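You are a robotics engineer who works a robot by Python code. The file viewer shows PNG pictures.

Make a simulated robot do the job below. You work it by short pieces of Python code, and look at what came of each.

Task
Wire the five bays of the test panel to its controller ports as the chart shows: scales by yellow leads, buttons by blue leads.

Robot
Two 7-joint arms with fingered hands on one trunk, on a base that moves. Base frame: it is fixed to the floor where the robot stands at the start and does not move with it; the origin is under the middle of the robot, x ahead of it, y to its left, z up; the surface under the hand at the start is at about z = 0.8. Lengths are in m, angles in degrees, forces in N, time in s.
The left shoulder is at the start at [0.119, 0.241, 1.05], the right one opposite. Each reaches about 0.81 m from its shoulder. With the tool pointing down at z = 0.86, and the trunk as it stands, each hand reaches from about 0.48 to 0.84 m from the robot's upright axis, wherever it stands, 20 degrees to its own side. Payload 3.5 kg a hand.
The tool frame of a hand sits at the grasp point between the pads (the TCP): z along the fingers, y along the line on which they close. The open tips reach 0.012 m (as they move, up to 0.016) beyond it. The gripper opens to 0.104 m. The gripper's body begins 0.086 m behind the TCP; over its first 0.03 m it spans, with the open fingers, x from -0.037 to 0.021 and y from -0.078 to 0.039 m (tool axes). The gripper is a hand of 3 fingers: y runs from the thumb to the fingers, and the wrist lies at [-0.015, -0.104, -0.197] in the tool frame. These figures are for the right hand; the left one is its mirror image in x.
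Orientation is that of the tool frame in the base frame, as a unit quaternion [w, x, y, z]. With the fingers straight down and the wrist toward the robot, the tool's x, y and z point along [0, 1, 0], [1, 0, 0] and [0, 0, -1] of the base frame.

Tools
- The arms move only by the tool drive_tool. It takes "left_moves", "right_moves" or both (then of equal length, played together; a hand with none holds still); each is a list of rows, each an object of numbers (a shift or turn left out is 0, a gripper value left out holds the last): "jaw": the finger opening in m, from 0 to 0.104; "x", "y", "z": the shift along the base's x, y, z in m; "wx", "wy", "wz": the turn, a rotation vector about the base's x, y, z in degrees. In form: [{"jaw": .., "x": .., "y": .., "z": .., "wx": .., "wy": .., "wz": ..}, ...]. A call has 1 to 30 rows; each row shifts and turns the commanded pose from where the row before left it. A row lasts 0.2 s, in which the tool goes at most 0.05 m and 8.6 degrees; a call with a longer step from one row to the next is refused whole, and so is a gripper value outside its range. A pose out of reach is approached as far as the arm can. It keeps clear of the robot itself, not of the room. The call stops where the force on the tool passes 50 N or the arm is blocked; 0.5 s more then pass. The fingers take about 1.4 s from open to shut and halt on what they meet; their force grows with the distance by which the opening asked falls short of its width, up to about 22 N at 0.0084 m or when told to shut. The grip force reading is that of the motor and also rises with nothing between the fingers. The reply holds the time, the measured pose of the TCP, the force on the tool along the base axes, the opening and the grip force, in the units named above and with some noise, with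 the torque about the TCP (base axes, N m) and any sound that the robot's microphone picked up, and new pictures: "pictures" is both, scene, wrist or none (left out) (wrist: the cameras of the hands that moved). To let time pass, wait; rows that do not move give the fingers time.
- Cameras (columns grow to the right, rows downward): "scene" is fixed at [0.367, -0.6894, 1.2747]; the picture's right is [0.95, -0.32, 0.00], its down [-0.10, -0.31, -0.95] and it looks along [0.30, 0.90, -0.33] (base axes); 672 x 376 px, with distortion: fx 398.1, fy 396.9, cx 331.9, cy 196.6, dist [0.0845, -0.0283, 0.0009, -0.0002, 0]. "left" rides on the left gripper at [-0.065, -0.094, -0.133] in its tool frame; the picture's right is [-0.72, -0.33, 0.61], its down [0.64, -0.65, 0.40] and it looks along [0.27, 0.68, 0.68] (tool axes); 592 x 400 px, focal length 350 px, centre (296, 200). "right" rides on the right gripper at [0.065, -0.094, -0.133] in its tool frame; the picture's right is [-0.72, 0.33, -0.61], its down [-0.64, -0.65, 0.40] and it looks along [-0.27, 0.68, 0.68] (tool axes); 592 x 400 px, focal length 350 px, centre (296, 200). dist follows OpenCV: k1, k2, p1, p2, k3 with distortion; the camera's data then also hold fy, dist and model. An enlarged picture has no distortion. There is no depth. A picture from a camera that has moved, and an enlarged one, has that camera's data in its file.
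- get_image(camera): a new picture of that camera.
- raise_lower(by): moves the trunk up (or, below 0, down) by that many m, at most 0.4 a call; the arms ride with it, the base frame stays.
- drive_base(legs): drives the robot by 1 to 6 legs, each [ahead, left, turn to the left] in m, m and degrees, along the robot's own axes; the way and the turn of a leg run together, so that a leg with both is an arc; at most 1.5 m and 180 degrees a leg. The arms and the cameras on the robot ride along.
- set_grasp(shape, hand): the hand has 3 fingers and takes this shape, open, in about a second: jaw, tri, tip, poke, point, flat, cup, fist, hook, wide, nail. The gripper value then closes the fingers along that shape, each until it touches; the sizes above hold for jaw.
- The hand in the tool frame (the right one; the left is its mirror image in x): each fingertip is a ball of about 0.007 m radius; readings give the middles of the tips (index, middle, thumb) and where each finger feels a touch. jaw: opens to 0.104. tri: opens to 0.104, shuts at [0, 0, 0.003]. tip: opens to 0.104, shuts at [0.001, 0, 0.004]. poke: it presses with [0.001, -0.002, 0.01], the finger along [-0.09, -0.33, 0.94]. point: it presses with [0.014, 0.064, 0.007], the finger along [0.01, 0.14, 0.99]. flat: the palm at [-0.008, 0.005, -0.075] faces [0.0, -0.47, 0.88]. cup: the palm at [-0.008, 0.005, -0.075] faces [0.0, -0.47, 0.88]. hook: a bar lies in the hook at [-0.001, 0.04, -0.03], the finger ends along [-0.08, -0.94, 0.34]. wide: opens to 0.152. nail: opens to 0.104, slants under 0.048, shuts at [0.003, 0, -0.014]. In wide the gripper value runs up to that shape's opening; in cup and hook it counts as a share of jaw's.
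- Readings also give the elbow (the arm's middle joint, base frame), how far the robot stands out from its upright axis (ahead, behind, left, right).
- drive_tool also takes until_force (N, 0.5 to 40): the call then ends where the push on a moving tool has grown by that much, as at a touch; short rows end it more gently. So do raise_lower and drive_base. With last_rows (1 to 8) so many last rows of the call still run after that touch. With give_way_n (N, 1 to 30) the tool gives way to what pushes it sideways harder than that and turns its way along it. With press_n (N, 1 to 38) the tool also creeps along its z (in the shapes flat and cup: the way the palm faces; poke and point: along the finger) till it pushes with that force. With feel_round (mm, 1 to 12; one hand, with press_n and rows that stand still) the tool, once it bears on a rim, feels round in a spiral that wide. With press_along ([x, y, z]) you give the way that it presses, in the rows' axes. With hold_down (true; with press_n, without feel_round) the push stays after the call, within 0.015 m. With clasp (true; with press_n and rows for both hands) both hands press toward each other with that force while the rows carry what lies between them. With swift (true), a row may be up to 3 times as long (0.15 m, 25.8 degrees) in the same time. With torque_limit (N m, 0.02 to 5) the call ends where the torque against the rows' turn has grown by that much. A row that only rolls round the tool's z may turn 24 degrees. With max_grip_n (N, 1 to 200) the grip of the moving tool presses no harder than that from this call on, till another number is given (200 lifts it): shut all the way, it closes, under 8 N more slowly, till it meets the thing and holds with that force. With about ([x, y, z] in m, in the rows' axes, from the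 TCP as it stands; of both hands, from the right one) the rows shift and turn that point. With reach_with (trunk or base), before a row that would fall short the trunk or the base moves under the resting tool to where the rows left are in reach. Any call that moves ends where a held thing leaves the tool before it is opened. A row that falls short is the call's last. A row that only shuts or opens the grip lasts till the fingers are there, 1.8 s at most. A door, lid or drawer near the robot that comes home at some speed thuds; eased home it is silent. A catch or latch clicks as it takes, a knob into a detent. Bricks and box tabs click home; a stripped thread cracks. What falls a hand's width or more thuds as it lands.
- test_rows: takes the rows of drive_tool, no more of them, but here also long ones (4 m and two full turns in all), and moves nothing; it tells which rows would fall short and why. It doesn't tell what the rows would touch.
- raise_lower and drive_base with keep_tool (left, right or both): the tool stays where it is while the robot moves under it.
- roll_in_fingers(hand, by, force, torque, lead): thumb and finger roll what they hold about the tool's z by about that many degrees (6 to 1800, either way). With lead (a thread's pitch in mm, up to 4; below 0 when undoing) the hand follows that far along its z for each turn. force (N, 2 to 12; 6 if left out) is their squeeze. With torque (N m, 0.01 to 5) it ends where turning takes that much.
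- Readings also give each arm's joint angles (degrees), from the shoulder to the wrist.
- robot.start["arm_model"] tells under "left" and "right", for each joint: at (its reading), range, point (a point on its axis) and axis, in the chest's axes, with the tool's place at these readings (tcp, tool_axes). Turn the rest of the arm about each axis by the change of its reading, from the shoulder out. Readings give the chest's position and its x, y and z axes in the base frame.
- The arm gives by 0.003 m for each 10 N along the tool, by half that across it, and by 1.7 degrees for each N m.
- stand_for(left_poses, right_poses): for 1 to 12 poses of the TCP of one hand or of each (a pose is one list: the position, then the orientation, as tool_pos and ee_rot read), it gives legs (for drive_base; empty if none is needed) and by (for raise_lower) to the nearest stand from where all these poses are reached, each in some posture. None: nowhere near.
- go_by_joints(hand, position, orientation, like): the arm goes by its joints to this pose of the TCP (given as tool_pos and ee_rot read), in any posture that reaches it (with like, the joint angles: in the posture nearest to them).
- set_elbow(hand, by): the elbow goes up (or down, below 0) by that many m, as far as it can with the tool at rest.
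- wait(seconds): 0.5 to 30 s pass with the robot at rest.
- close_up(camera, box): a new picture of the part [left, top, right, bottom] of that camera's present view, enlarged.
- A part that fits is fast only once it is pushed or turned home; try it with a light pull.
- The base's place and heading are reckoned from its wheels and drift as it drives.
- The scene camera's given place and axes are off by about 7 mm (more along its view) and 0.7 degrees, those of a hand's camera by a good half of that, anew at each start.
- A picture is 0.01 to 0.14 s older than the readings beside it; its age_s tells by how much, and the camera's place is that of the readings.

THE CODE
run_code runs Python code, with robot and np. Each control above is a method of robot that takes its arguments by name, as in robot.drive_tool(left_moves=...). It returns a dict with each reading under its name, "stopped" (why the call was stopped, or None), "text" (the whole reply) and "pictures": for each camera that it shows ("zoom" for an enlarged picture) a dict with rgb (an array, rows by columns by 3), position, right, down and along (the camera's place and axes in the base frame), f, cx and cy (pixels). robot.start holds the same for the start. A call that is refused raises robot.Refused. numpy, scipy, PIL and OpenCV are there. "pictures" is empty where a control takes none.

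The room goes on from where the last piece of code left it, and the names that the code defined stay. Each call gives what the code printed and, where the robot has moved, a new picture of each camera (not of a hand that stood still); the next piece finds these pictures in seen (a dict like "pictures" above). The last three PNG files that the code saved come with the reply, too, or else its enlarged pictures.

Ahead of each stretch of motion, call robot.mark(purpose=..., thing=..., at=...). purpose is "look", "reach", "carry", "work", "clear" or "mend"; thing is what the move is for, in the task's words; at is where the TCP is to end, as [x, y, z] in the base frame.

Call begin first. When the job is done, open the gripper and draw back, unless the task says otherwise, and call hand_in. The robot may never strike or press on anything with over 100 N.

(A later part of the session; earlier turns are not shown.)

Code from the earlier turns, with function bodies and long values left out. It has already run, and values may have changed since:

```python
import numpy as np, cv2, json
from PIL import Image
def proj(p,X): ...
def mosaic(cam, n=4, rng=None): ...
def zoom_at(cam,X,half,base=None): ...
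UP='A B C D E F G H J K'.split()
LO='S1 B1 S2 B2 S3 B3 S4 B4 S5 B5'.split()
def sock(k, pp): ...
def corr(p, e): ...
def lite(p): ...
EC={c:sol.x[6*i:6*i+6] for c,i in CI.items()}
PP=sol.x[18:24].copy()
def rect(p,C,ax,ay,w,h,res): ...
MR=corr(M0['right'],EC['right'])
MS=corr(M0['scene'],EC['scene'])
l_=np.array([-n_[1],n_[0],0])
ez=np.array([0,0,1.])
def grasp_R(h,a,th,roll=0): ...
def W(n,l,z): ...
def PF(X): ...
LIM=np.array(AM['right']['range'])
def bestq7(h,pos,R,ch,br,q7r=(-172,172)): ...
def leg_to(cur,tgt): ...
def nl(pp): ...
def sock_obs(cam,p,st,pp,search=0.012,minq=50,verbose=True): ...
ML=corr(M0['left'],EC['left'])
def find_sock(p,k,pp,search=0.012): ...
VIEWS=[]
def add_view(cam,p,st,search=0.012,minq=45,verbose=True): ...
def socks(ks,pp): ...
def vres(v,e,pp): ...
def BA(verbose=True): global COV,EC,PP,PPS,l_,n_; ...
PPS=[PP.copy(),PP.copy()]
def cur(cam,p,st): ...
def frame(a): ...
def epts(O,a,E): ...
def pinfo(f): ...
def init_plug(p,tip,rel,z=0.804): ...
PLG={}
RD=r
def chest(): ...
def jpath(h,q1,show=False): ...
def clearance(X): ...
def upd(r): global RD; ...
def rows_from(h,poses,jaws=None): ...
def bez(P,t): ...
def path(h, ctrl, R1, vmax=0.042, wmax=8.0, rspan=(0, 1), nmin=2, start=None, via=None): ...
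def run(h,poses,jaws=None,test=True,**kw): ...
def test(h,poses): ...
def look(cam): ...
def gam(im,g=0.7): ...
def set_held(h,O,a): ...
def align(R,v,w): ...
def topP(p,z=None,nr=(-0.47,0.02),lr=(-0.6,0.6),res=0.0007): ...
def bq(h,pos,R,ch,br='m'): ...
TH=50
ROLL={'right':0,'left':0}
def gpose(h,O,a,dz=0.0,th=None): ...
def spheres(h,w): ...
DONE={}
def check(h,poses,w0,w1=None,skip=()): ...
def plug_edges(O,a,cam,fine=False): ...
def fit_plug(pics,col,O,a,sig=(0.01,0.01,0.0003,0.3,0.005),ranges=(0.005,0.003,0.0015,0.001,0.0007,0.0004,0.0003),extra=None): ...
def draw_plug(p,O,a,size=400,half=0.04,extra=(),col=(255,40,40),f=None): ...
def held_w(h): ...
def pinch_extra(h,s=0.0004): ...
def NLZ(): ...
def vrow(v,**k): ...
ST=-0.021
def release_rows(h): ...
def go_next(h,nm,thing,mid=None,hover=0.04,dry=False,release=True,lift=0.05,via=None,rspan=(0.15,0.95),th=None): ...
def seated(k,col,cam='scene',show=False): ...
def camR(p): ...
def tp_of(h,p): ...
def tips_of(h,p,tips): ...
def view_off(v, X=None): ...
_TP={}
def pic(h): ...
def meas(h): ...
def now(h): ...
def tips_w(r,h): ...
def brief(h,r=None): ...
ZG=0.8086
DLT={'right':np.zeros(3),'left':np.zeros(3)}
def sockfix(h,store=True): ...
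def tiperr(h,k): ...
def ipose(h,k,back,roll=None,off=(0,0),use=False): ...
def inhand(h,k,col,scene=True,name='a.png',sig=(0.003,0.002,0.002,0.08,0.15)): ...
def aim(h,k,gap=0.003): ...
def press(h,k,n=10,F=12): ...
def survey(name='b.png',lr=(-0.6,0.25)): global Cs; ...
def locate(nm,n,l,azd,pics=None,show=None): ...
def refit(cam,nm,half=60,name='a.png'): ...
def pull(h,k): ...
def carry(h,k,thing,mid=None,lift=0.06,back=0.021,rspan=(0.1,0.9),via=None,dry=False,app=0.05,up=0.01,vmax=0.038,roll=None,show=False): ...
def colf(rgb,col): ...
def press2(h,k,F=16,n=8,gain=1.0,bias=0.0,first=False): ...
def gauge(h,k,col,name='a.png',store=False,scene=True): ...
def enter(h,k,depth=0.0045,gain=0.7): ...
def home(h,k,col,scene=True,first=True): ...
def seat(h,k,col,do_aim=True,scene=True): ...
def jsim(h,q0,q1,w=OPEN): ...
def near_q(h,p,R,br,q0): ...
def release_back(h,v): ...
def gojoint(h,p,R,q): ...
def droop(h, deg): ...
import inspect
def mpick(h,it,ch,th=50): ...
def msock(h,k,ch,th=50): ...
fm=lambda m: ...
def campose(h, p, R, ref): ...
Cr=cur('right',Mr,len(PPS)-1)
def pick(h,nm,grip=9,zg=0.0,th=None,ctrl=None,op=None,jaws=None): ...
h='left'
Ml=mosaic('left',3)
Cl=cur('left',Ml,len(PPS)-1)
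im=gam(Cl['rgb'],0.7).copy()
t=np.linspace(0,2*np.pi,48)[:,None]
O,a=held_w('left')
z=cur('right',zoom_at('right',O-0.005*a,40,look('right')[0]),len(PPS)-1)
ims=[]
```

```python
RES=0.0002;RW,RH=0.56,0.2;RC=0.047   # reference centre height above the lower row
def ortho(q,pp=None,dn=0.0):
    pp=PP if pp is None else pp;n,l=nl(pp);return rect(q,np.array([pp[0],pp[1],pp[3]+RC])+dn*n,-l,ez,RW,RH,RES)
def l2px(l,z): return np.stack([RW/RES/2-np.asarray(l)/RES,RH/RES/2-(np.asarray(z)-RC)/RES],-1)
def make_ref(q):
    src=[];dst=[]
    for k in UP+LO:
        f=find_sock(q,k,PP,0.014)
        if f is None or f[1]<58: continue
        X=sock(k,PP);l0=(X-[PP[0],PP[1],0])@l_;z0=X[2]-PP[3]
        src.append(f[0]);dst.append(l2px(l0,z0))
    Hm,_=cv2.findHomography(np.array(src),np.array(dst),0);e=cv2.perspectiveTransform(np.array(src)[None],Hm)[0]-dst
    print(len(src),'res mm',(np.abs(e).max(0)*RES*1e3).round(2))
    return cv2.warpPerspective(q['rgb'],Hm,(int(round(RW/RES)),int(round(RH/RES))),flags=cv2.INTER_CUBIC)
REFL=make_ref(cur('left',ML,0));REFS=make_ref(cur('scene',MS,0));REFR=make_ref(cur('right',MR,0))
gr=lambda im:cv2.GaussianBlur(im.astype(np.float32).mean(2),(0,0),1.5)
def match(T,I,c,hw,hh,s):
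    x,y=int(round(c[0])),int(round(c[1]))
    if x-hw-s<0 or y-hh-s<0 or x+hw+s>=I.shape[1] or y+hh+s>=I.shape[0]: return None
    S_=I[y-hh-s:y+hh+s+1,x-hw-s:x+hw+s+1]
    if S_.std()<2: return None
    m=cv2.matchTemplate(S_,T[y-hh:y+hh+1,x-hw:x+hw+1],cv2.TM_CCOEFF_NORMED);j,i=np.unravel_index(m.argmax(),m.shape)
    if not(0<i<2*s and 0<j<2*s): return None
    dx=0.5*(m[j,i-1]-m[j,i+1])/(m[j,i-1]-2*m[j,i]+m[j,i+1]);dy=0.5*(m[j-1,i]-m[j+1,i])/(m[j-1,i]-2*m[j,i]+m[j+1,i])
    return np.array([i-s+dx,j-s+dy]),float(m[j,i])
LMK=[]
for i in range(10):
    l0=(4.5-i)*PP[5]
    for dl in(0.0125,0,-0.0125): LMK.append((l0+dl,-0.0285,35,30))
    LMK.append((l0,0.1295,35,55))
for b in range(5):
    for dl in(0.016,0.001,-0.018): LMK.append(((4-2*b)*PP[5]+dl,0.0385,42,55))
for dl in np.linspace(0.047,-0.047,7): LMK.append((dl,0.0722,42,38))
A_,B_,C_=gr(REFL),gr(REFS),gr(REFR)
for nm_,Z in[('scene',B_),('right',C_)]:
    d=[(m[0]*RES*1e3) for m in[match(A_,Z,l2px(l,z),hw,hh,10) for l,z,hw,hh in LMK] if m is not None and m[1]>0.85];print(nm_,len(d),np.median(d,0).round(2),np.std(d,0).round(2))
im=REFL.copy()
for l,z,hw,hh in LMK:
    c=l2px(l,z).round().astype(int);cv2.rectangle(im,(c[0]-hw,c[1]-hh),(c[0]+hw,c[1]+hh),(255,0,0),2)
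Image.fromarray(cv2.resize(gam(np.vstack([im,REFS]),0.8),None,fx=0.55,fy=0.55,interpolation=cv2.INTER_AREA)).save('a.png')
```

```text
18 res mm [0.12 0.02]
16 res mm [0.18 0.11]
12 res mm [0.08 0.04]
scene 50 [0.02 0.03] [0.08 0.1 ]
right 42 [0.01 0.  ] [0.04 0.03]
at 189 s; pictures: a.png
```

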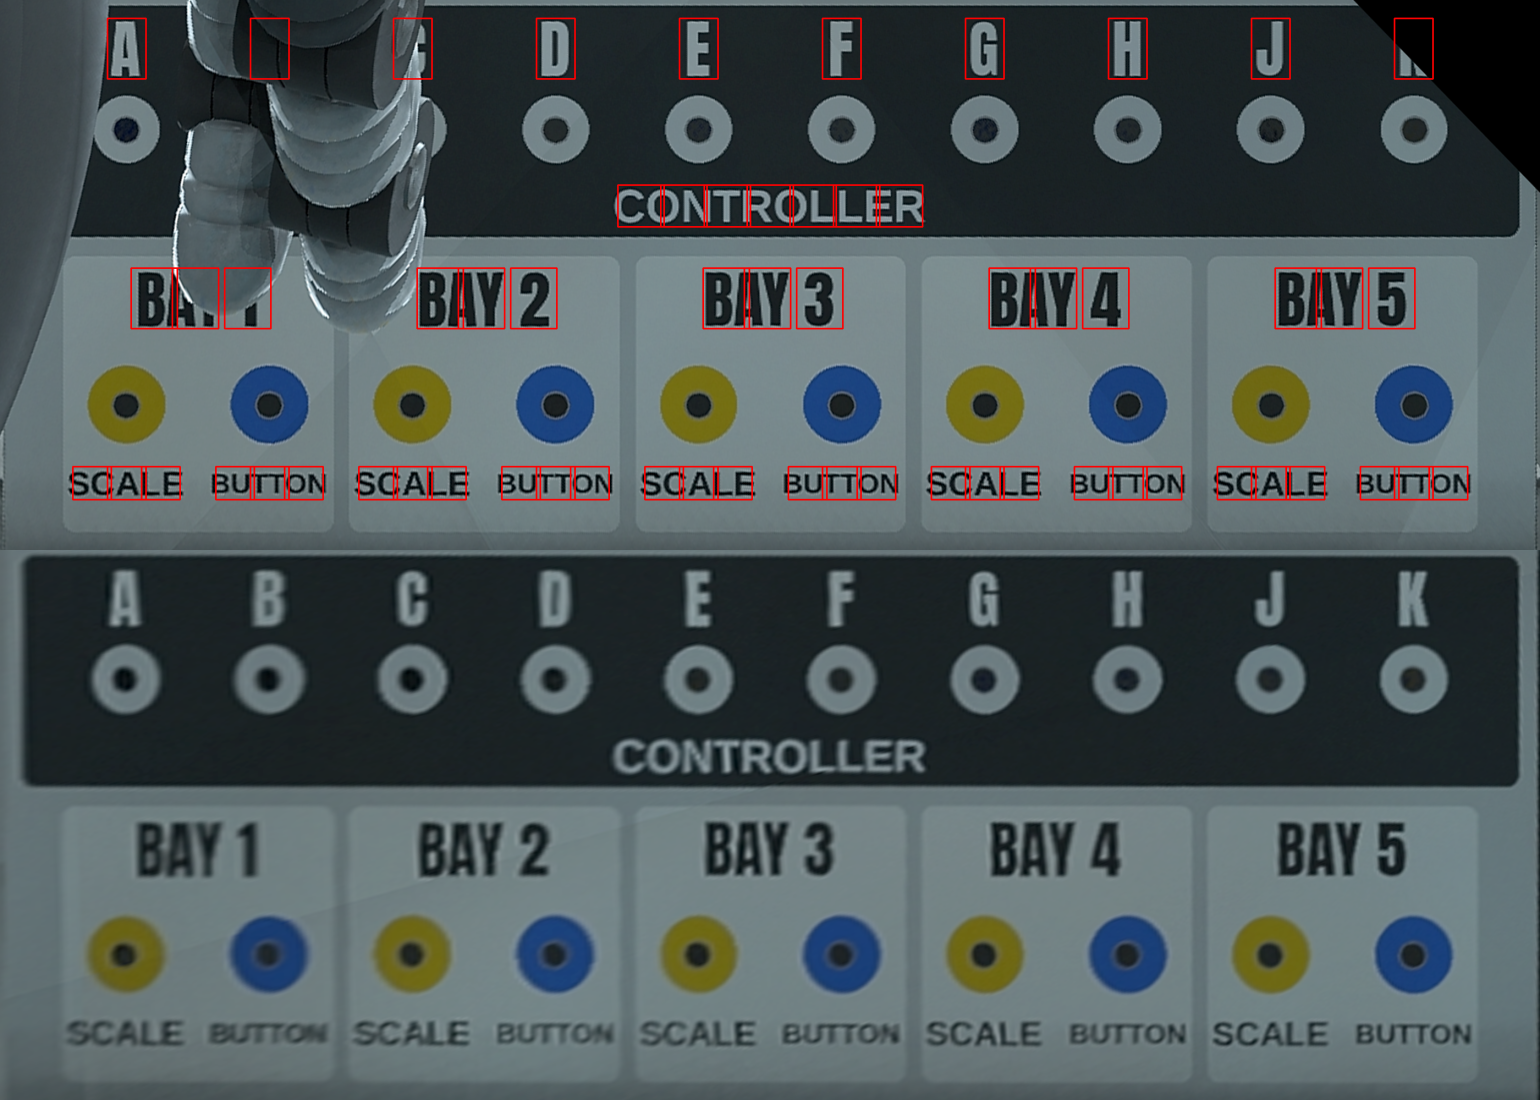

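```python
TPL=[]
for l,z,hw,hh in LMK:
    c=l2px(l,z);m=match(A_,B_,c,hw,hh,8)
    occl=(z>0.03 and 0.11<l) and not(z>0.1 and l>0.22) or (z>0.1 and l<-0.22)
    TPL.append(B_ if occl else A_)
_sock0=sock if '_sock0' not in globals() else _sock0
def sock(k,pp):
    if isinstance(k,tuple): return np.array([pp[0],pp[1],pp[3]+k[1]])+np.array([-np.sin(pp[2]),np.cos(pp[2]),0])*k[0]
    return _sock0(k,pp)
def text_obs(cam,p,st,search=0.005,minc=0.88):
    pp=PPS[st];q=corr(p,EC[cam]);n,l=nl(pp);I=gr(ortho(q,pp));out=[];H,Wd=p['rgb'].shape[:2]
    for (l0,z0,hw,hh),T in zip(LMK,TPL):
        X=sock((l0,z0),pp);d=X-q['position']
        if d@q['along']<0.05 or d@n/np.linalg.norm(d)<0.3: continue
        uv=proj(q,X)
        if not(0<uv[0]<Wd and 0<uv[1]<H): continue
        m=match(T,I,l2px(l0,z0),hw,hh,int(search/RES))
        if m is None or m[1]<minc: continue
        o=-m[0]*RES;out.append(((float(l0),float(z0)),proj(q,X+o[0]*l+o[1]*ez),o))
    if len(out)>=4:
        P=np.array([x[0] for x in out]);O=np.array([x[2] for x in out]);A=np.c_[np.ones(len(P)),P-P.mean(0)];g=np.ones(len(P),bool)
        for th in(0.002,0.001,0.0006):
            c=np.linalg.lstsq(np.vstack([A[g],[[0,0.01,0],[0,0,0.01]]]),np.vstack([O[g],np.zeros((2,2))]),rcond=None)[0];g=np.linalg.norm(A@c-O,axis=1)<th
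            if g.sum()<3: return []
        out=[x for x,y in zip(out,g) if y]
    return out
def add_view(cam,p,st,search=0.012,minq=45,verbose=True):
    o=sock_obs(cam,p,st,PPS[st],search,minq,verbose);t=text_obs(cam,p,st,min(search,0.006))
    if verbose: print(' text',len(t),(np.median([x[2] for x in t],0)*1e3).round(1) if t else '')
    if o or t: VIEWS.append(dict(cam=cam,p=lite(p),st=st,k=[x[2] for x in o]+[x[0] for x in t],uv=np.array([x[3] for x in o]+[x[1] for x in t])))
    return len(o)+len(t)
def sockfix(h,store=True):
    m=add_view(h,mosaic(h,3),len(PPS)-1,search=0.005,minq=42,verbose=False)
    DLT[h]=view_off(VIEWS[-1],held_w(h)[0]) if m else np.zeros(3)
    print('marks',m,'true-reported',(DLT[h]@NLZ()*1e3).round(1))
    if m and not store: VIEWS.pop()
VIEWS.pop();add_view('left',Ml,len(PPS)-1,search=0.005);print([k if isinstance(k,str) else tuple(np.round(k,3).tolist()) for k in VIEWS[-1]['k']]);BA()
_TP.clear();gauge('left','S3','Y')
```

```text
left E(0.5,1.1|50)
 text 18 [0.3 0.9]
['E', (0.066, -0.028), (0.039, -0.028), (0.026, -0.028), (0.014, -0.028), (-0.039, -0.028), (-0.066, -0.028), (-0.078, -0.028), (-0.091, -0.028), (-0.118, -0.028), (-0.13, -0.028), (-0.143, -0.028), (-0.222, -0.028), (-0.234, -0.028), (-0.234, 0.13), (-0.207, 0.038), (-0.226, 0.038), (0.031, 0.072), (0.016, 0.072)]
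E mm/mrad
 [[ -0.3  -0.9   0.1   6.2  -2.  -11.2]
 [ -0.6  -0.2   3.8  -4.9   0.7  -8. ]
 [ -0.4  -3.   -2.8   6.6  -4.7  -8. ]] 
sd [1.1 0.7 0.9 0.6 1.1 0.8 0.2 0.2 0.3 0.7 0.3 0.4 0.3 0.4 0.4 0.9 0.7 0.7]
PP [0.8612 0.3507 0.1822 0.858  0.1    0.052 ] 10.44 sd [0.3 0.3 0.7] [0.28 0.06 0.03]
fix [-0.1 -0.   0.5  0.9 -2.1 -0.7 -0.   0.7 -0.5  0.3 -0.3 -0.4 -0.5  1.9 -0.9  1.7  0.5  0.9  0.5  1.5] views [0.3 0.5 0.4 0.2 0.4 0.9 0.2 0.4 0.4 0.6 0.3 0.5 0.4 0.5 0.4 0.6 0.4 0.5 0.5 0.3 1.  0.2 0.2 0.3 0.3 0.5 1.1 0.4]
marks 19 true-reported [ 0.2 -0.5 -0.7]
n [21, 10, 0, 15, 9, 10, 10] res [0.17, 0.09, None, 0.03, 0.09, 0.09, -0.03] 
  tip-socket (array([-11.2,   2.9,  -2.9]), array([ 0.8, -0.6])) pinch s -15.7 over 1.3 side -1.4
at 189 s; pictures: a.png
```

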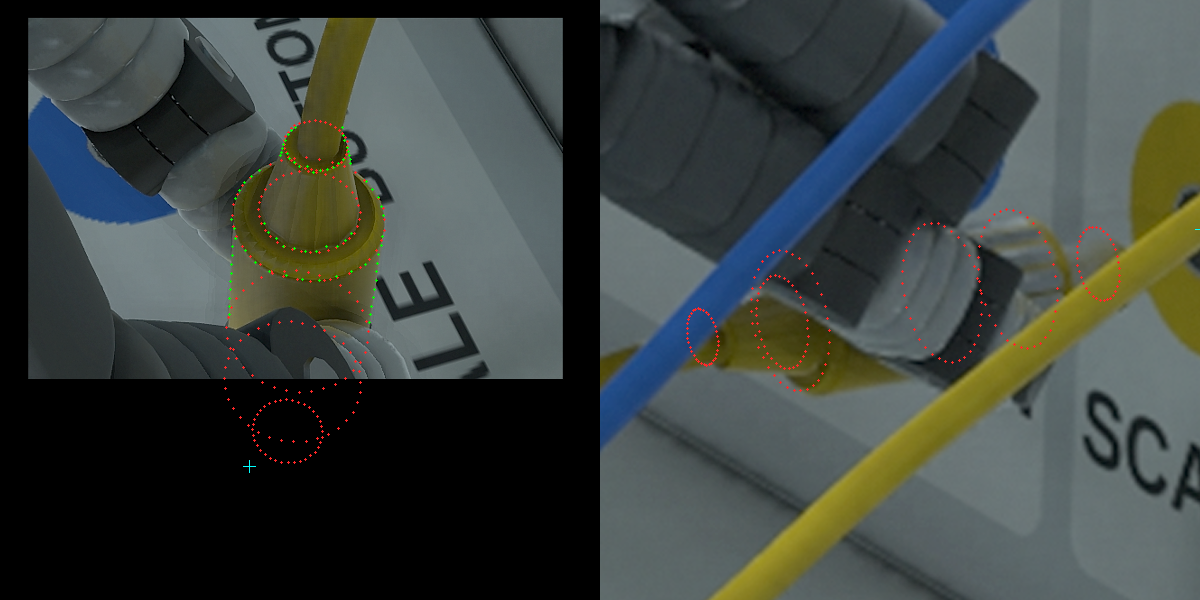

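```python
POFF={'left':0.0021,'right':0.0}
def pinch_extra(h,s=0.0004):
    T=tips_w(RD,h);M=(T[0]+T[2])/2;y=(T[0]-T[2])/np.linalg.norm(T[0]-T[2]);M=M+POFF[h]*y
    return lambda O,a: np.array([(O+((M-O)@a)*a-M)@y/s])
def other(h,k,name='c.png',half=40):
    # the held plug as the other hand's camera sees it, registered on the panel
    o='right' if h=='left' else 'left';O,a=held_w(h)
    m=add_view(o,mosaic(o,3),len(PPS)-1,search=0.005,verbose=False);d=view_off(VIEWS[-1],O) if m else np.zeros(3)
    if m: VIEWS.pop()
    z=cur(o,zoom_at(o,O-0.005*a,half,look(o)[0]),len(PPS)-1);z['position']=z['position']+d
    Image.fromarray(draw_plug(z,O+DLT[h],a,700,0.035,[sock(k,PP)])).save(name)
gauge('left','S3','Y');other('left','S3')
```

```text
marks 19 true-reported [ 0.2 -0.5 -0.7]
n [22, 10, 0, 15, 9, 9, 10] res [0.07, 0.04, None, 0.01, 0.01, 0.02, 0.01] 
  tip-socket (array([-9.8,  1.5, -3.6]), array([ 0.3, -0.7])) pinch s -17.2 over 1.9 side -2.6
at 189 s; pictures: a.png, c.png
```

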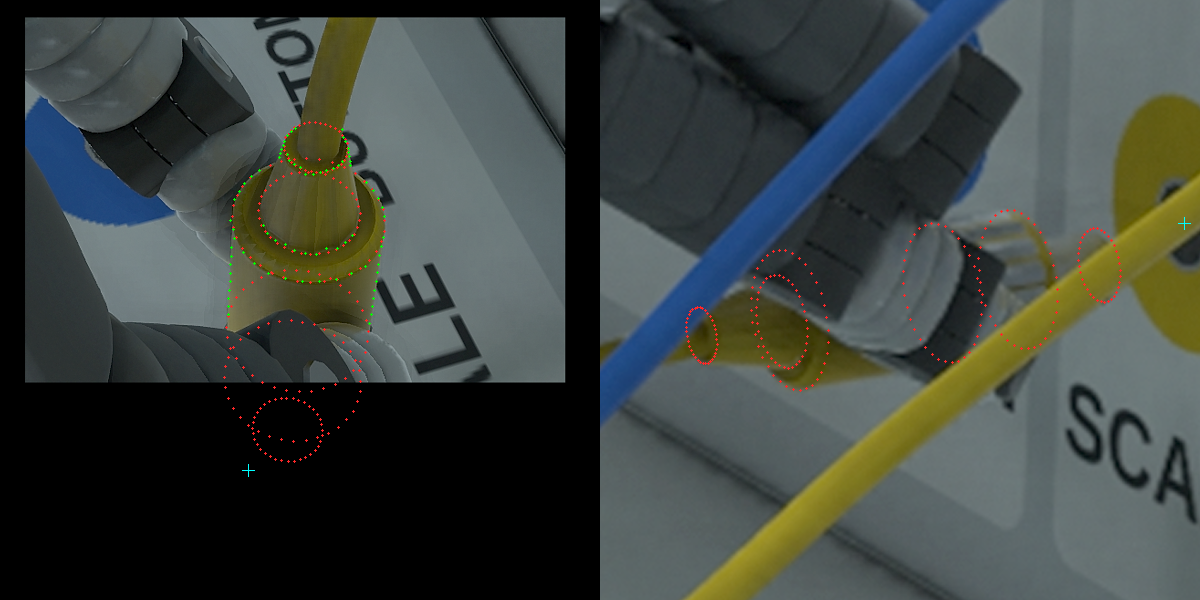

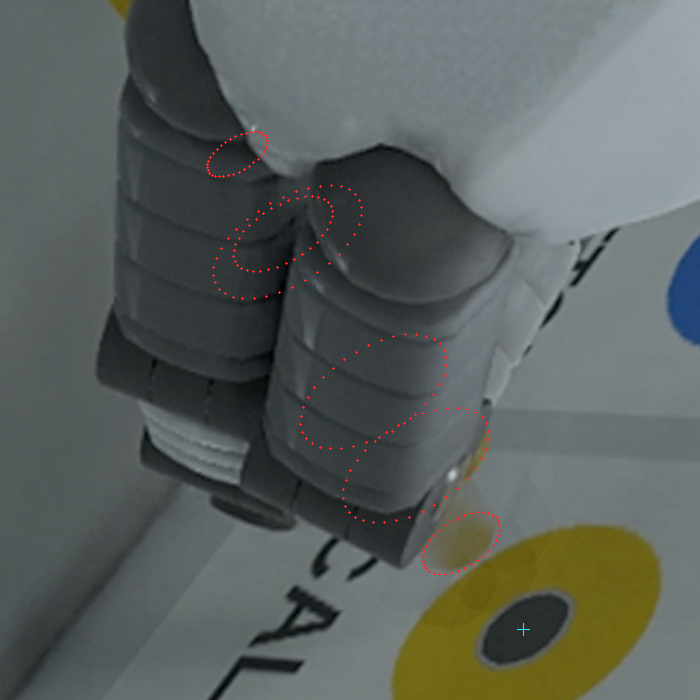

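```python
ok=seat('left','S3','Y');print(ok)
if ok: DONE['S3']='Y3a'
```

```text
t 190.5 stopped None | PF [-0.0331  0.0252  0.8647] F [0.9 0.4 0.3] w 0.0095 g 3.8 q [109, 34, -103, 91, 67, -24, -32] rd-pic [-0.1 -0.7 -0.5] err [-0.2 -1.6  1. ] 0.4
   > left_touch: [[-0.0011, 0.0057, 0.0038], -, [-0.0005, -0.009, 0.0035]]
marks 18 true-reported [-0.2  0.6 -0.7]
n [19, 9, 0, 15, 10, 11, 11] res [0.06, 0.07, None, 0.02, -0.07, 0.03, 0.01] 
  tip-socket (array([-3.7, -0.4,  1.1]), array([0.1, 0.1])) pinch s -17.2 over 1.9 side -2.5
t 192.1 stopped None | PF [-0.0251  0.0238  0.8623] F [-3.6 -0.6  0.4] w 0.0095 g 8.7 q [109, 33, -103, 89, 70, -23, -36] rd-pic [-2.   1.6  1.8] 
   > left_touch: [[-0.0018, 0.0059, 0.0039], -, [-0.0002, -0.0076, 0.0033]]
(array([ 4.3, -1.9, -1.3]), array([0.1, 0.2]))
marks 19 true-reported [-0.7  2.4  0.1]
n [18, 10, 0, 16, 10, 10, 11] res [0.07, 0.07, None, 0.0, -0.07, 0.03, 0.03] 
  tip-socket (array([3. , 0.3, 0.2]), array([2. , 1.6])) pinch s -16.5 over 1.3 side -2.6
t 194.0 stopped None | PF [-0.0172  0.027   0.8631] F [-10.5  -0.8   0.4] w 0.006 g 19.8 q [109, 32, -104, 85, 76, -22, -41] rd-pic [-0.2 -1.1  0.9] 
   > left_touch: [[-0.0013, 0.0067, 0.0052], -, [-0.0019, -0.0084, 0.0032]]
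   > heard: snap
[[-0.0019, 0.0104, 0.0043], [0.0081, -0.0026, -0.0587], [-0.0012, -0.0132, 0.0034]]
marks 19 true-reported [ 0.3 -0.2  0.3]
n [11, 9, 0, 16, 10, 9, 11] res [0.04, 0.09, None, 0.01, 0.03, 0.06, -0.01] 
  tip-socket (array([10.3,  0.6,  0.5]), array([1.6, 1.3])) pinch s -14.9 over 1.8 side -2.3
t 194.9 stopped None | PF [-0.0185  0.0285  0.8624] F [ 4.9 -1.3 -0.5] w 0.0051 g 19.8 q [109, 33, -104, 87, 73, -22, -38] rd-pic [-0.  -3.   1.4] 
   > left_touch: [[-0.0007, 0.0072, 0.0046], -, [-0.0001, -0.0082, 0.0026]]
pull moved [-1.1 -0.4 -0.2] [[-0.0019, 0.0104, 0.0043], [0.0081, -0.0026, -0.0587], [0.0016, -0.0125, 0.0013]]
True
at 195 s; pictures: scene, left, b.png, c.png, a.png
```

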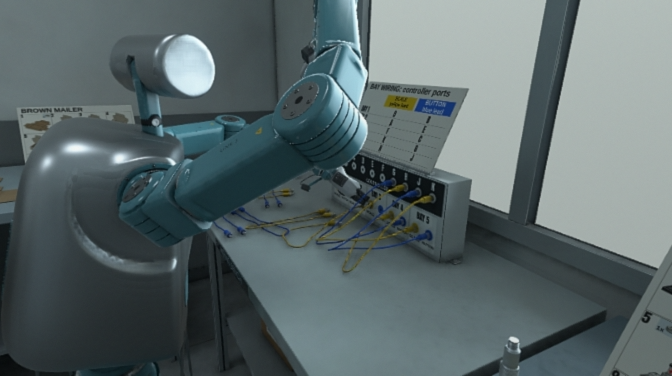

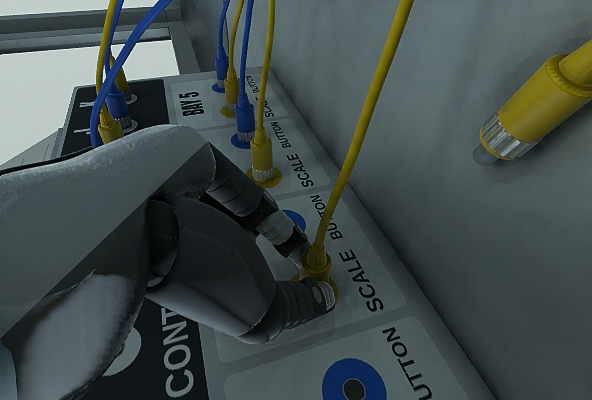

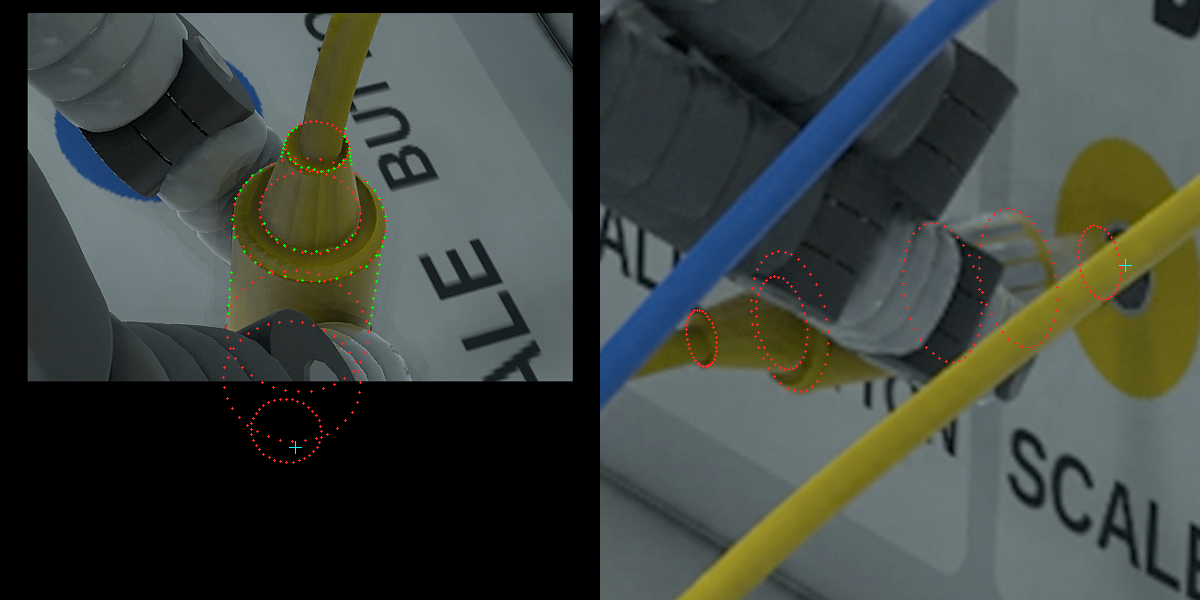

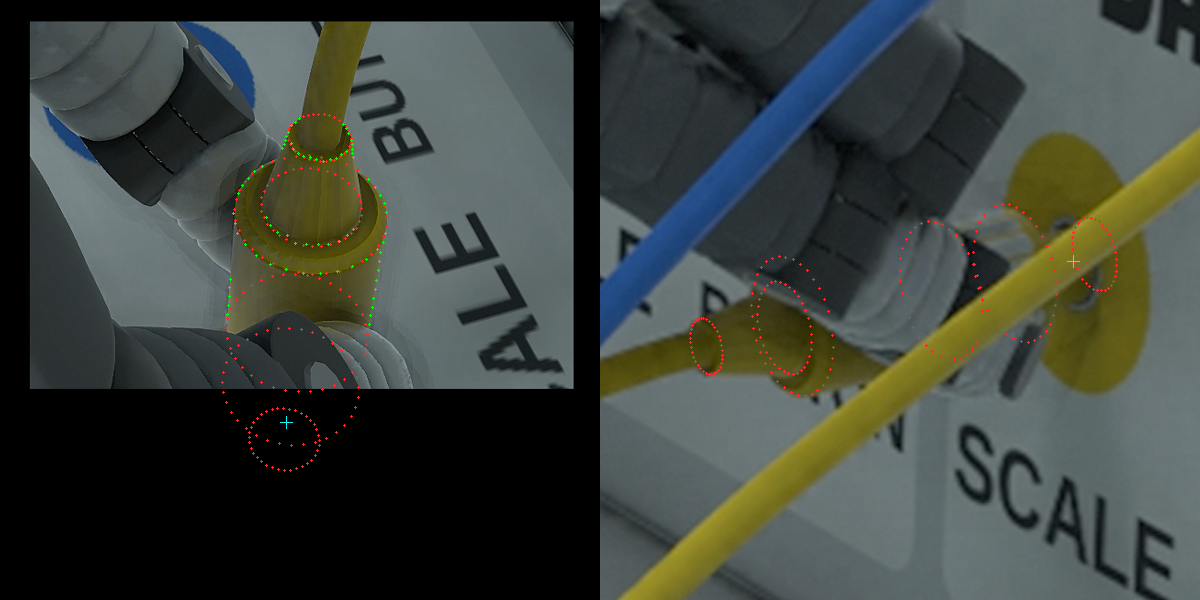

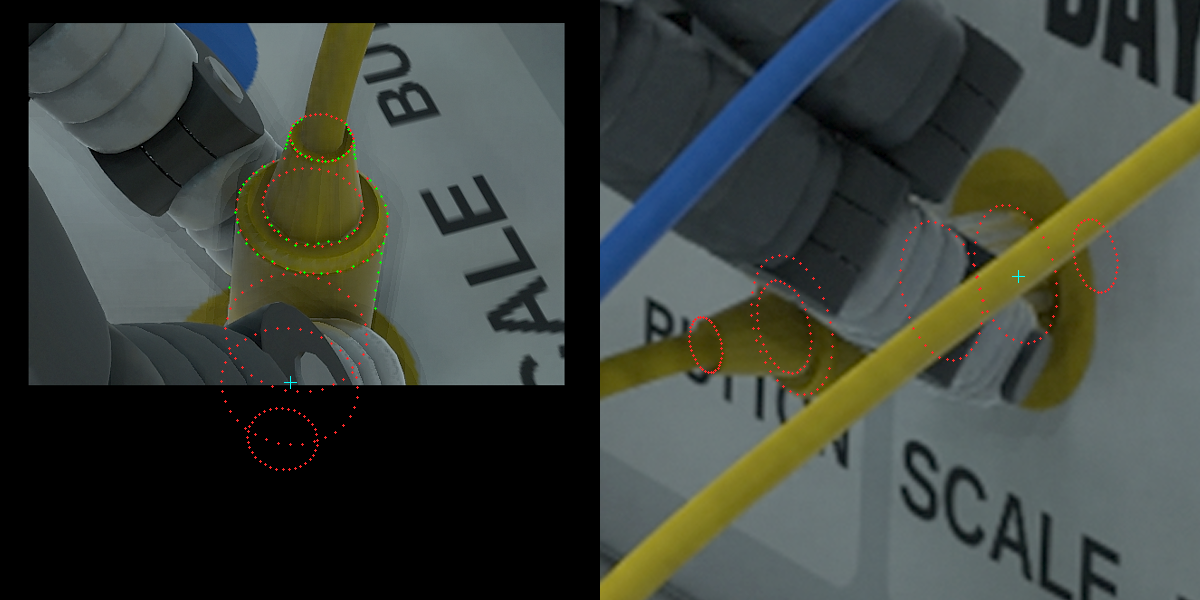

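```python
def over(cam='right',lr=(-0.15,0.6),raw='a.png',top='b.png'):
    global Cr
    M_=mosaic(cam,3);Cr=cur(cam,M_,len(PPS)-1)
    if raw: Image.fromarray(gam(M_['rgb'],0.8)).save(raw)
    Image.fromarray(topP(Cr,lr=lr,res=0.0006)).save(top)
over()
h='left'
for nm in('Bd2','Bd1'):
    f=PLG[nm]
    for dz in(0,0.04,0.12):
        p1,R1=gpose(h,f['O'],f['a'],dz);print(nm,dz,bq(h,p1,R1,chest(),'m'),bq(h,p1,R1,chest(),'p'))
p1,R1=ipose(h,'B3',0);print('B3',bq(h,p1,R1,chest(),'m'),bq(h,p1,R1,chest(),'p'));print(LIM)
```

```text
Bd2 0 (17, [29, 62, -23, 126, 122, -91, -143], [-0.55, 0.46, 0.91], 70) (17, [29, 62, -23, 126, -58, 91, 37], [-0.55, 0.46, 0.91], 70)
Bd2 0.04 (14, [31, 61, -17, 129, 127, -94, -135], [-0.54, 0.46, 0.91], 65) (14, [31, 61, -17, 129, -53, 94, 45], [-0.54, 0.46, 0.91], 65)
Bd2 0.12 (13, [43, 57, -11, 131, 138, -99, -119], [-0.51, 0.45, 0.92], 55) (13, [43, 57, -11, 131, -42, 99, 61], [-0.51, 0.45, 0.92], 55)
Bd1 0 (24, [46, 64, -40, 118, 126, -89, -148], [-0.51, 0.46, 0.94], 75) (26, [53, 67, -49, 118, -51, 86, 30], [-0.51, 0.46, 0.96], 80)
Bd1 0.04 (23, [53, 66, -41, 120, 132, -89, -144], [-0.51, 0.46, 0.96], 75) (23, [53, 66, -41, 120, -48, 89, 36], [-0.51, 0.46, 0.96], 75)
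Bd1 0.12 (22, [64, 67, -37, 122, 141, -93, -133], [-0.49, 0.46, 0.98], 70) (22, [71, 70, -47, 122, -37, 90, 44], [-0.49, 0.47, 1.0], 75)
B3 (48, [101, 25, -91, 81, 73, -30, -44], [-0.33, 0.3, 1.03], 90) (45, [85, 22, -65, 81, -118, 46, 126], [-0.34, 0.28, 0.96], 65)
[[ -66.  170.]
 [ -23.  147.]
 [-147.  147.]
 [   2.  144.]
 [-164.  164.]
 [-115.  115.]
 [-172.  172.]]
at 195 s; pictures: a.png, b.png
```

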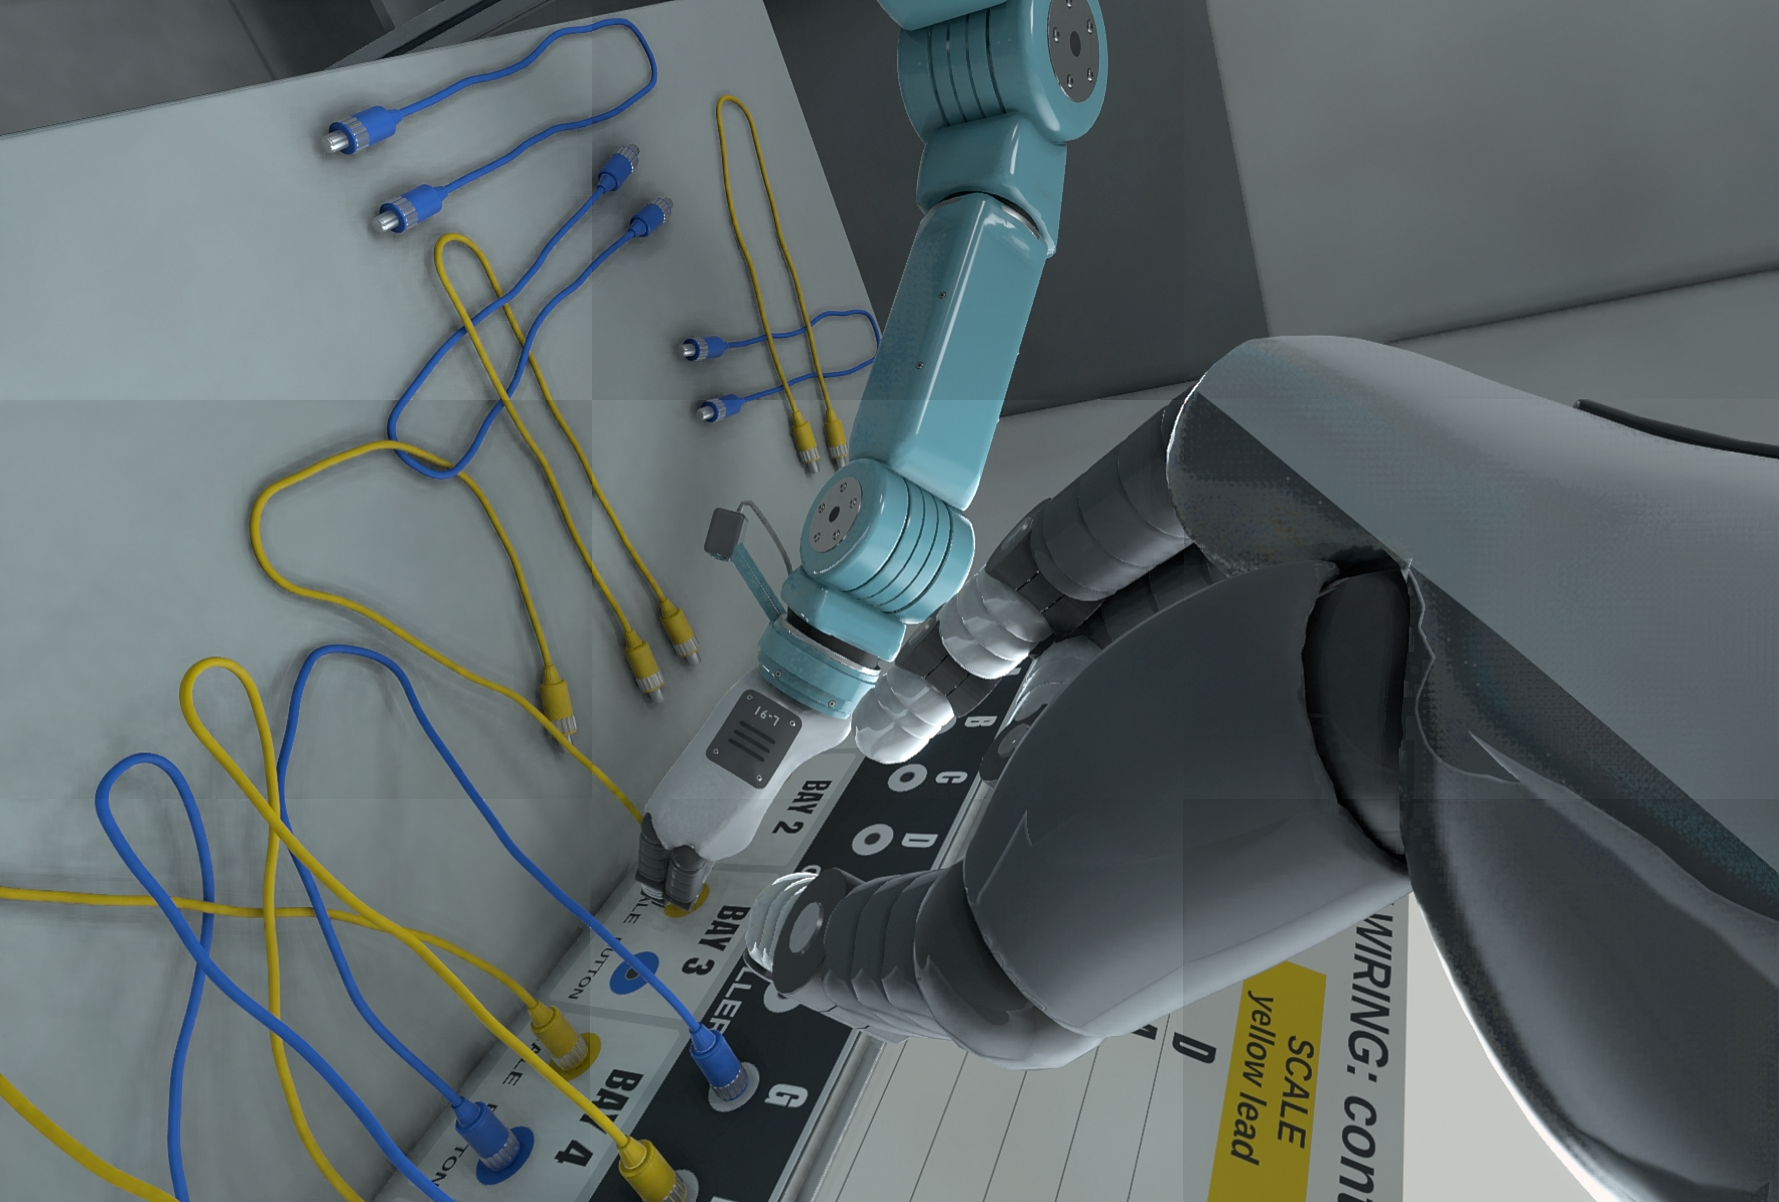

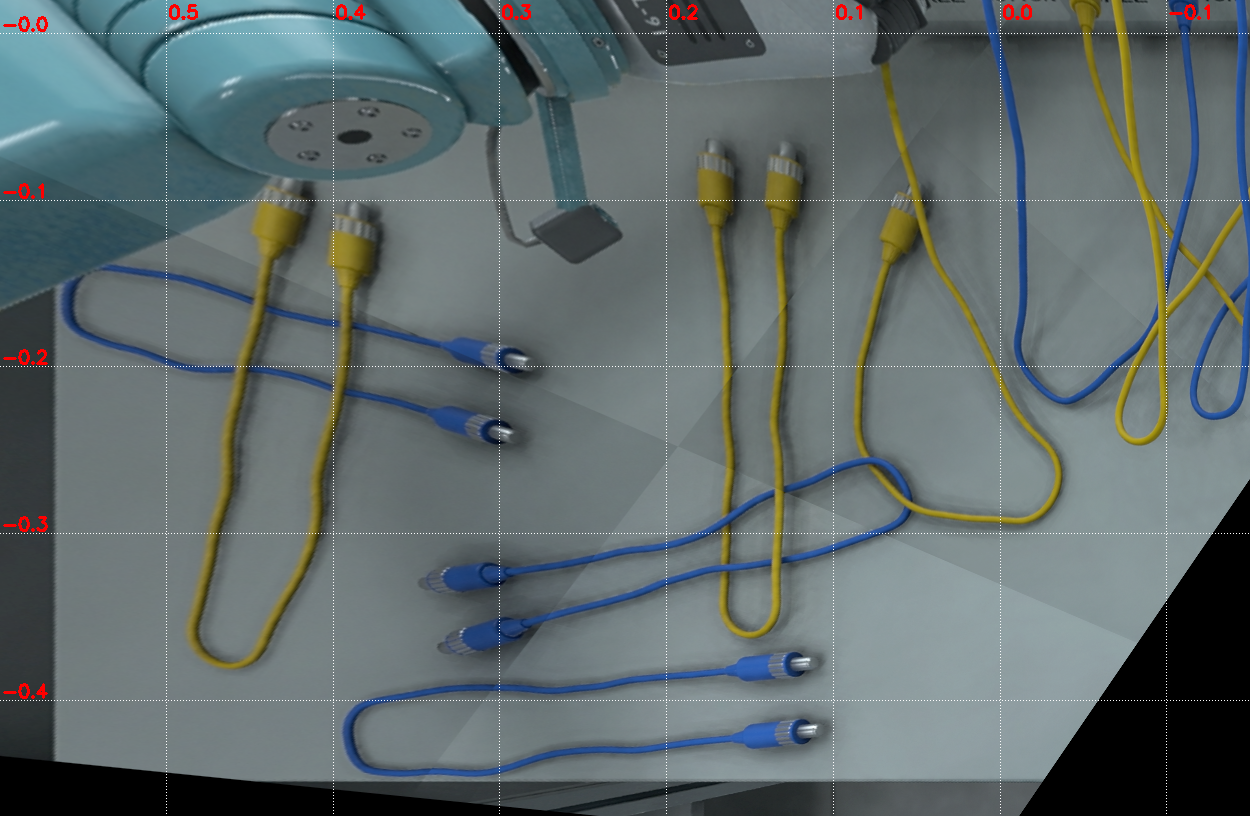

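```python
h='left';ps=go_next(h,'Bd2','blue lead for bay 3 button',mid=[W(-0.25,0.08,0.95)],dry=True,rspan=(0.15,0.9))
print(test(h,ps))
for p,R in ps[::2]: print(PF(p).round(3),bq(h,p,R,chest(),'m'))
f=PLG['Bd2'];p,R=gpose(h,f['O'],f['a']);print(test(h,ps+[(p,R)]))
```

```text
17 min clear panel/table/body-table/plugs [83. 40. 68. 45.] every row is in reach
every row is in reach
left fingertips at the last pose, as now bent (base frame): [[0.412, 0.4, 0.846], [0.411, 0.444, 0.894], [0.433, 0.406, 0.85]]
[-0.032  0.03   0.875] (52, [78, 30, -56, 91, 60, -51, -55], [-0.36, 0.32, 0.94], 59)
[-0.095  0.043  0.901] (37, [68, 33, -40, 107, 62, -63, -60], [-0.39, 0.34, 0.91], 50)
[-0.15   0.057  0.911] (29, [67, 42, -39, 115, 78, -62, -70], [-0.41, 0.38, 0.92], 55)
[-0.203  0.071  0.914] (24, [61, 48, -32, 120, 93, -66, -83], [-0.44, 0.41, 0.92], 55)
[-0.254  0.085  0.913] (21, [54, 51, -25, 123, 106, -72, -96], [-0.46, 0.42, 0.92], 55)
[-0.303  0.099  0.906] (19, [48, 54, -19, 124, 117, -80, -107], [-0.49, 0.43, 0.91], 55)
[-0.35   0.114  0.895] (18, [44, 58, -19, 126, 126, -85, -119], [-0.5, 0.45, 0.92], 59)
[-0.396  0.128  0.876] (16, [41, 62, -21, 127, 130, -91, -130], [-0.52, 0.46, 0.93], 65)
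[-0.42   0.135  0.849] (14, [31, 61, -17, 129, 127, -94, -135], [-0.54, 0.46, 0.91], 65)
every row is in reach
left fingertips at the last pose, as now bent (base frame): [[0.412, 0.4, 0.806], [0.411, 0.444, 0.854], [0.433, 0.406, 0.81]]
at 195 s; pictures: scene
```

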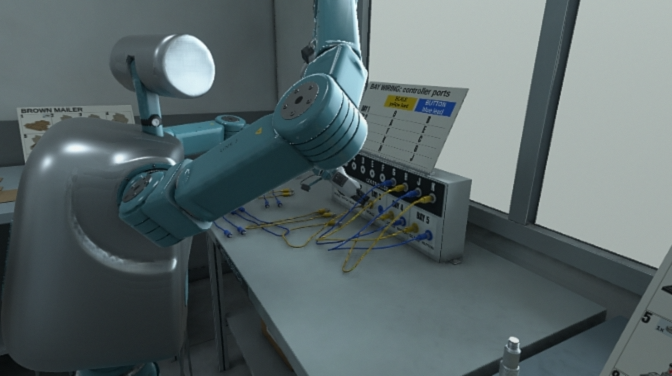

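```python
r=go_next(h,'Bd2','blue lead for bay 3 button',mid=[W(-0.25,0.08,0.95)],rspan=(0.15,0.9))
print(PF(RD['left_elbow']));refit(h,'Bd2');Image.fromarray(seated('S3','Y','right')).save('b.png')
```

```text
17 min clear panel/table/body-table/plugs [83. 40. 68. 45.] every row is in reach
opened 0.0278 None None
t 201.1 stopped None | PF [-0.4222  0.1326  0.8496] F [ 0.7 -1.9  0.6] w 0.0278 g 0.1 q [94, 79, -92, 130, 140, -74, -154] rd-pic [-0.9  2.  -0.6] err [-1.8 -2.9  1. ] 0.6
[-0.5258  0.4862  1.0343]
Bd2 O [-0.4202  0.1121  0.8054] az -83.8 pitch 0.3 n [14, 10, 9, 16, 10, 11, 11] res [0.01, 0.04, 0.03, -0.0, -0.12, -0.0, 0.04] sd [0.5 0.3 0.3 0.3 0.3] moved [-1.8 -2.5  0.4]
S3 front to socket [ 0.2 -0.6 -0.3] [24, 10, 11, 16, 0, 0, 0]
at 201 s; pictures: scene, left, a.png, b.png
```

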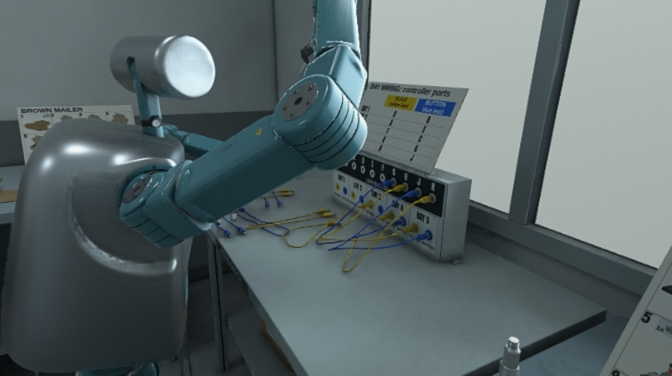

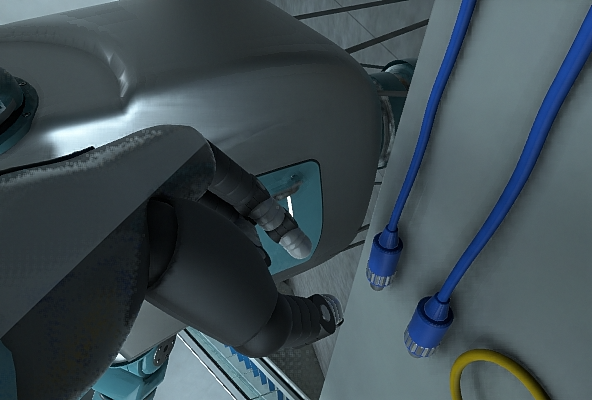

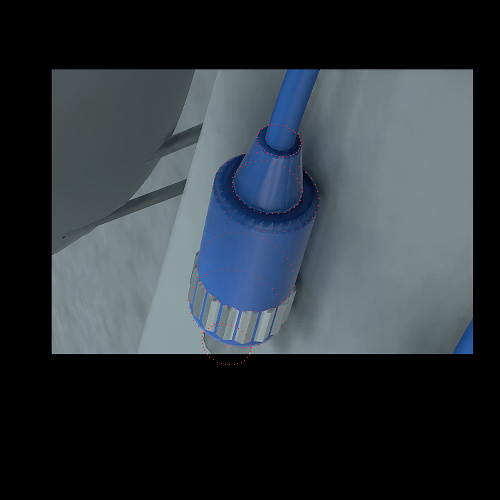

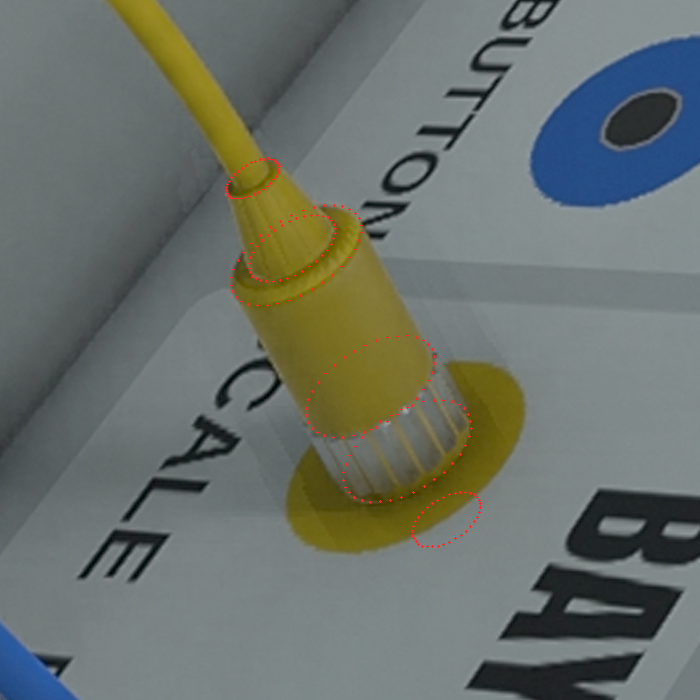

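```python
def gpose(h,O,a,dz=0.0,th=None):
    a=np.array([a[0],a[1],0]);a/=np.linalg.norm(a)
    R=grasp_R(h,a,TH if th is None else th,ROLL[h]);return np.array([*(O+ST*a)[:2],ZG+dz])-0.7*POFF[h]*R[:,1],R
pick('left','Bd2');print(PF(RD['left_elbow']))
```

```text
t 202.2 stopped None | PF [-0.4209  0.1343  0.8091] F [ 0.  -0.5  2.6] w 0.0278 g 0.0 q [89, 77, -94, 127, 136, -71, -158] rd-pic [-1.5 -0.8  0.9] err [0.1 1.2 0.1] 0.5
   > left_touch: [[-0.0025, 0.0211, 0.0116], -, [-0.0033, -0.0237, 0.012]]
short of aim [-0.1 -1.2 -0.1]
t 203.3 stopped None | PF [-0.4218  0.1352  0.8105] F [-0.9 -0.6  4.6] w 0.0049 g 9.2 q [89, 77, -94, 128, 136, -71, -158] rd-pic [-1.3 -0.6 -0.2] 
   > left_touch: [[-0.0013, 0.0118, 0.0109], -, [0.0006, -0.0085, 0.0032]]
[[0.0, 0.0125, 0.0047], [0.0087, -0.0041, -0.0473], [0.0002, -0.0139, 0.0031]]
O [-0.4205  0.1148  0.806 ] az -81.9 pitch 0.4 n [13, 8, 0, 12, 10, 11, 10] res [0.01, 0.05, None, 0.01, -0.05, 0.09, -0.01] sd [0.5 0.3 0.1 0.5 0.3] 
 pinch s -17.3 over 2.3 side -2.1
[-0.5125  0.4834  1.0232]
at 203 s; pictures: scene, left, a.png
```

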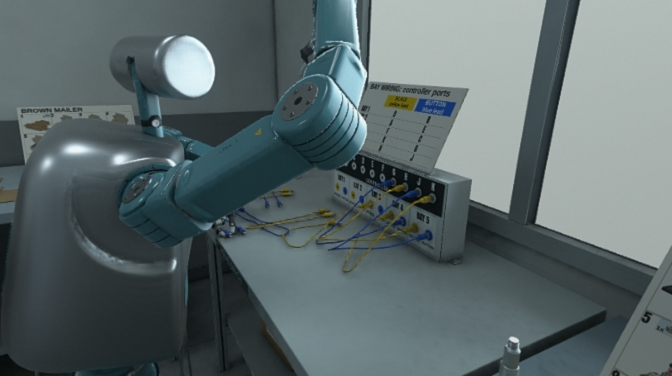

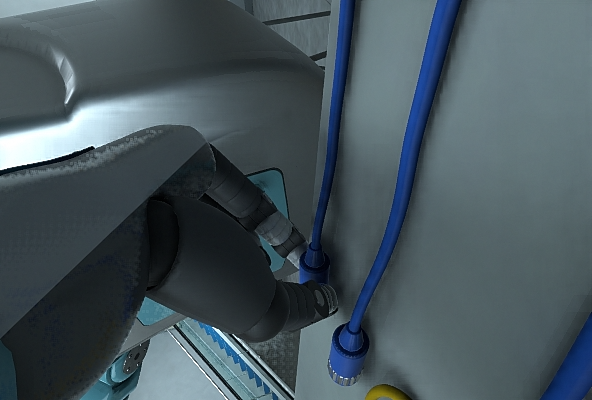

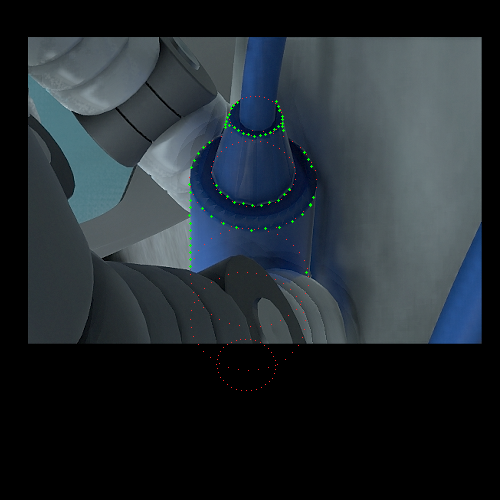

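```python
h='left';droop(h,3)
MID=[W(-0.42,-0.03,0.98),W(-0.30,-0.05,1.0),W(-0.17,0.01,0.92)]
carry(h,'B3','blue lead to bay 3 button',lift=0.07,mid=MID,app=0.05,up=0.008,dry=True,show=True,rspan=(0.15,0.8))
```

```text
21 min clear panel/table/body-table/plugs [30. 48. 76. 10.] every row is in reach
[[-0.422  0.132  0.826]
 [-0.419  0.115  0.856]
 [-0.413  0.093  0.882]
 [-0.404  0.072  0.902]
 [-0.393  0.053  0.918]
 [-0.379  0.037  0.93 ]
 [-0.363  0.023  0.939]
 [-0.345  0.012  0.945]
 [-0.326  0.003  0.948]
 [-0.306 -0.004  0.949]
 [-0.285 -0.009  0.948]
 [-0.263 -0.012  0.945]
 [-0.241 -0.014  0.94 ]
 [-0.218 -0.016  0.933]
 [-0.194 -0.016  0.925]
 [-0.169 -0.017  0.915]
 [-0.143 -0.017  0.904]
 [-0.115 -0.018  0.891]
 [-0.082 -0.021  0.876]
 [-0.054 -0.024  0.866]
 [-0.041 -0.024  0.863]]
at 203 s; pictures: scene
```

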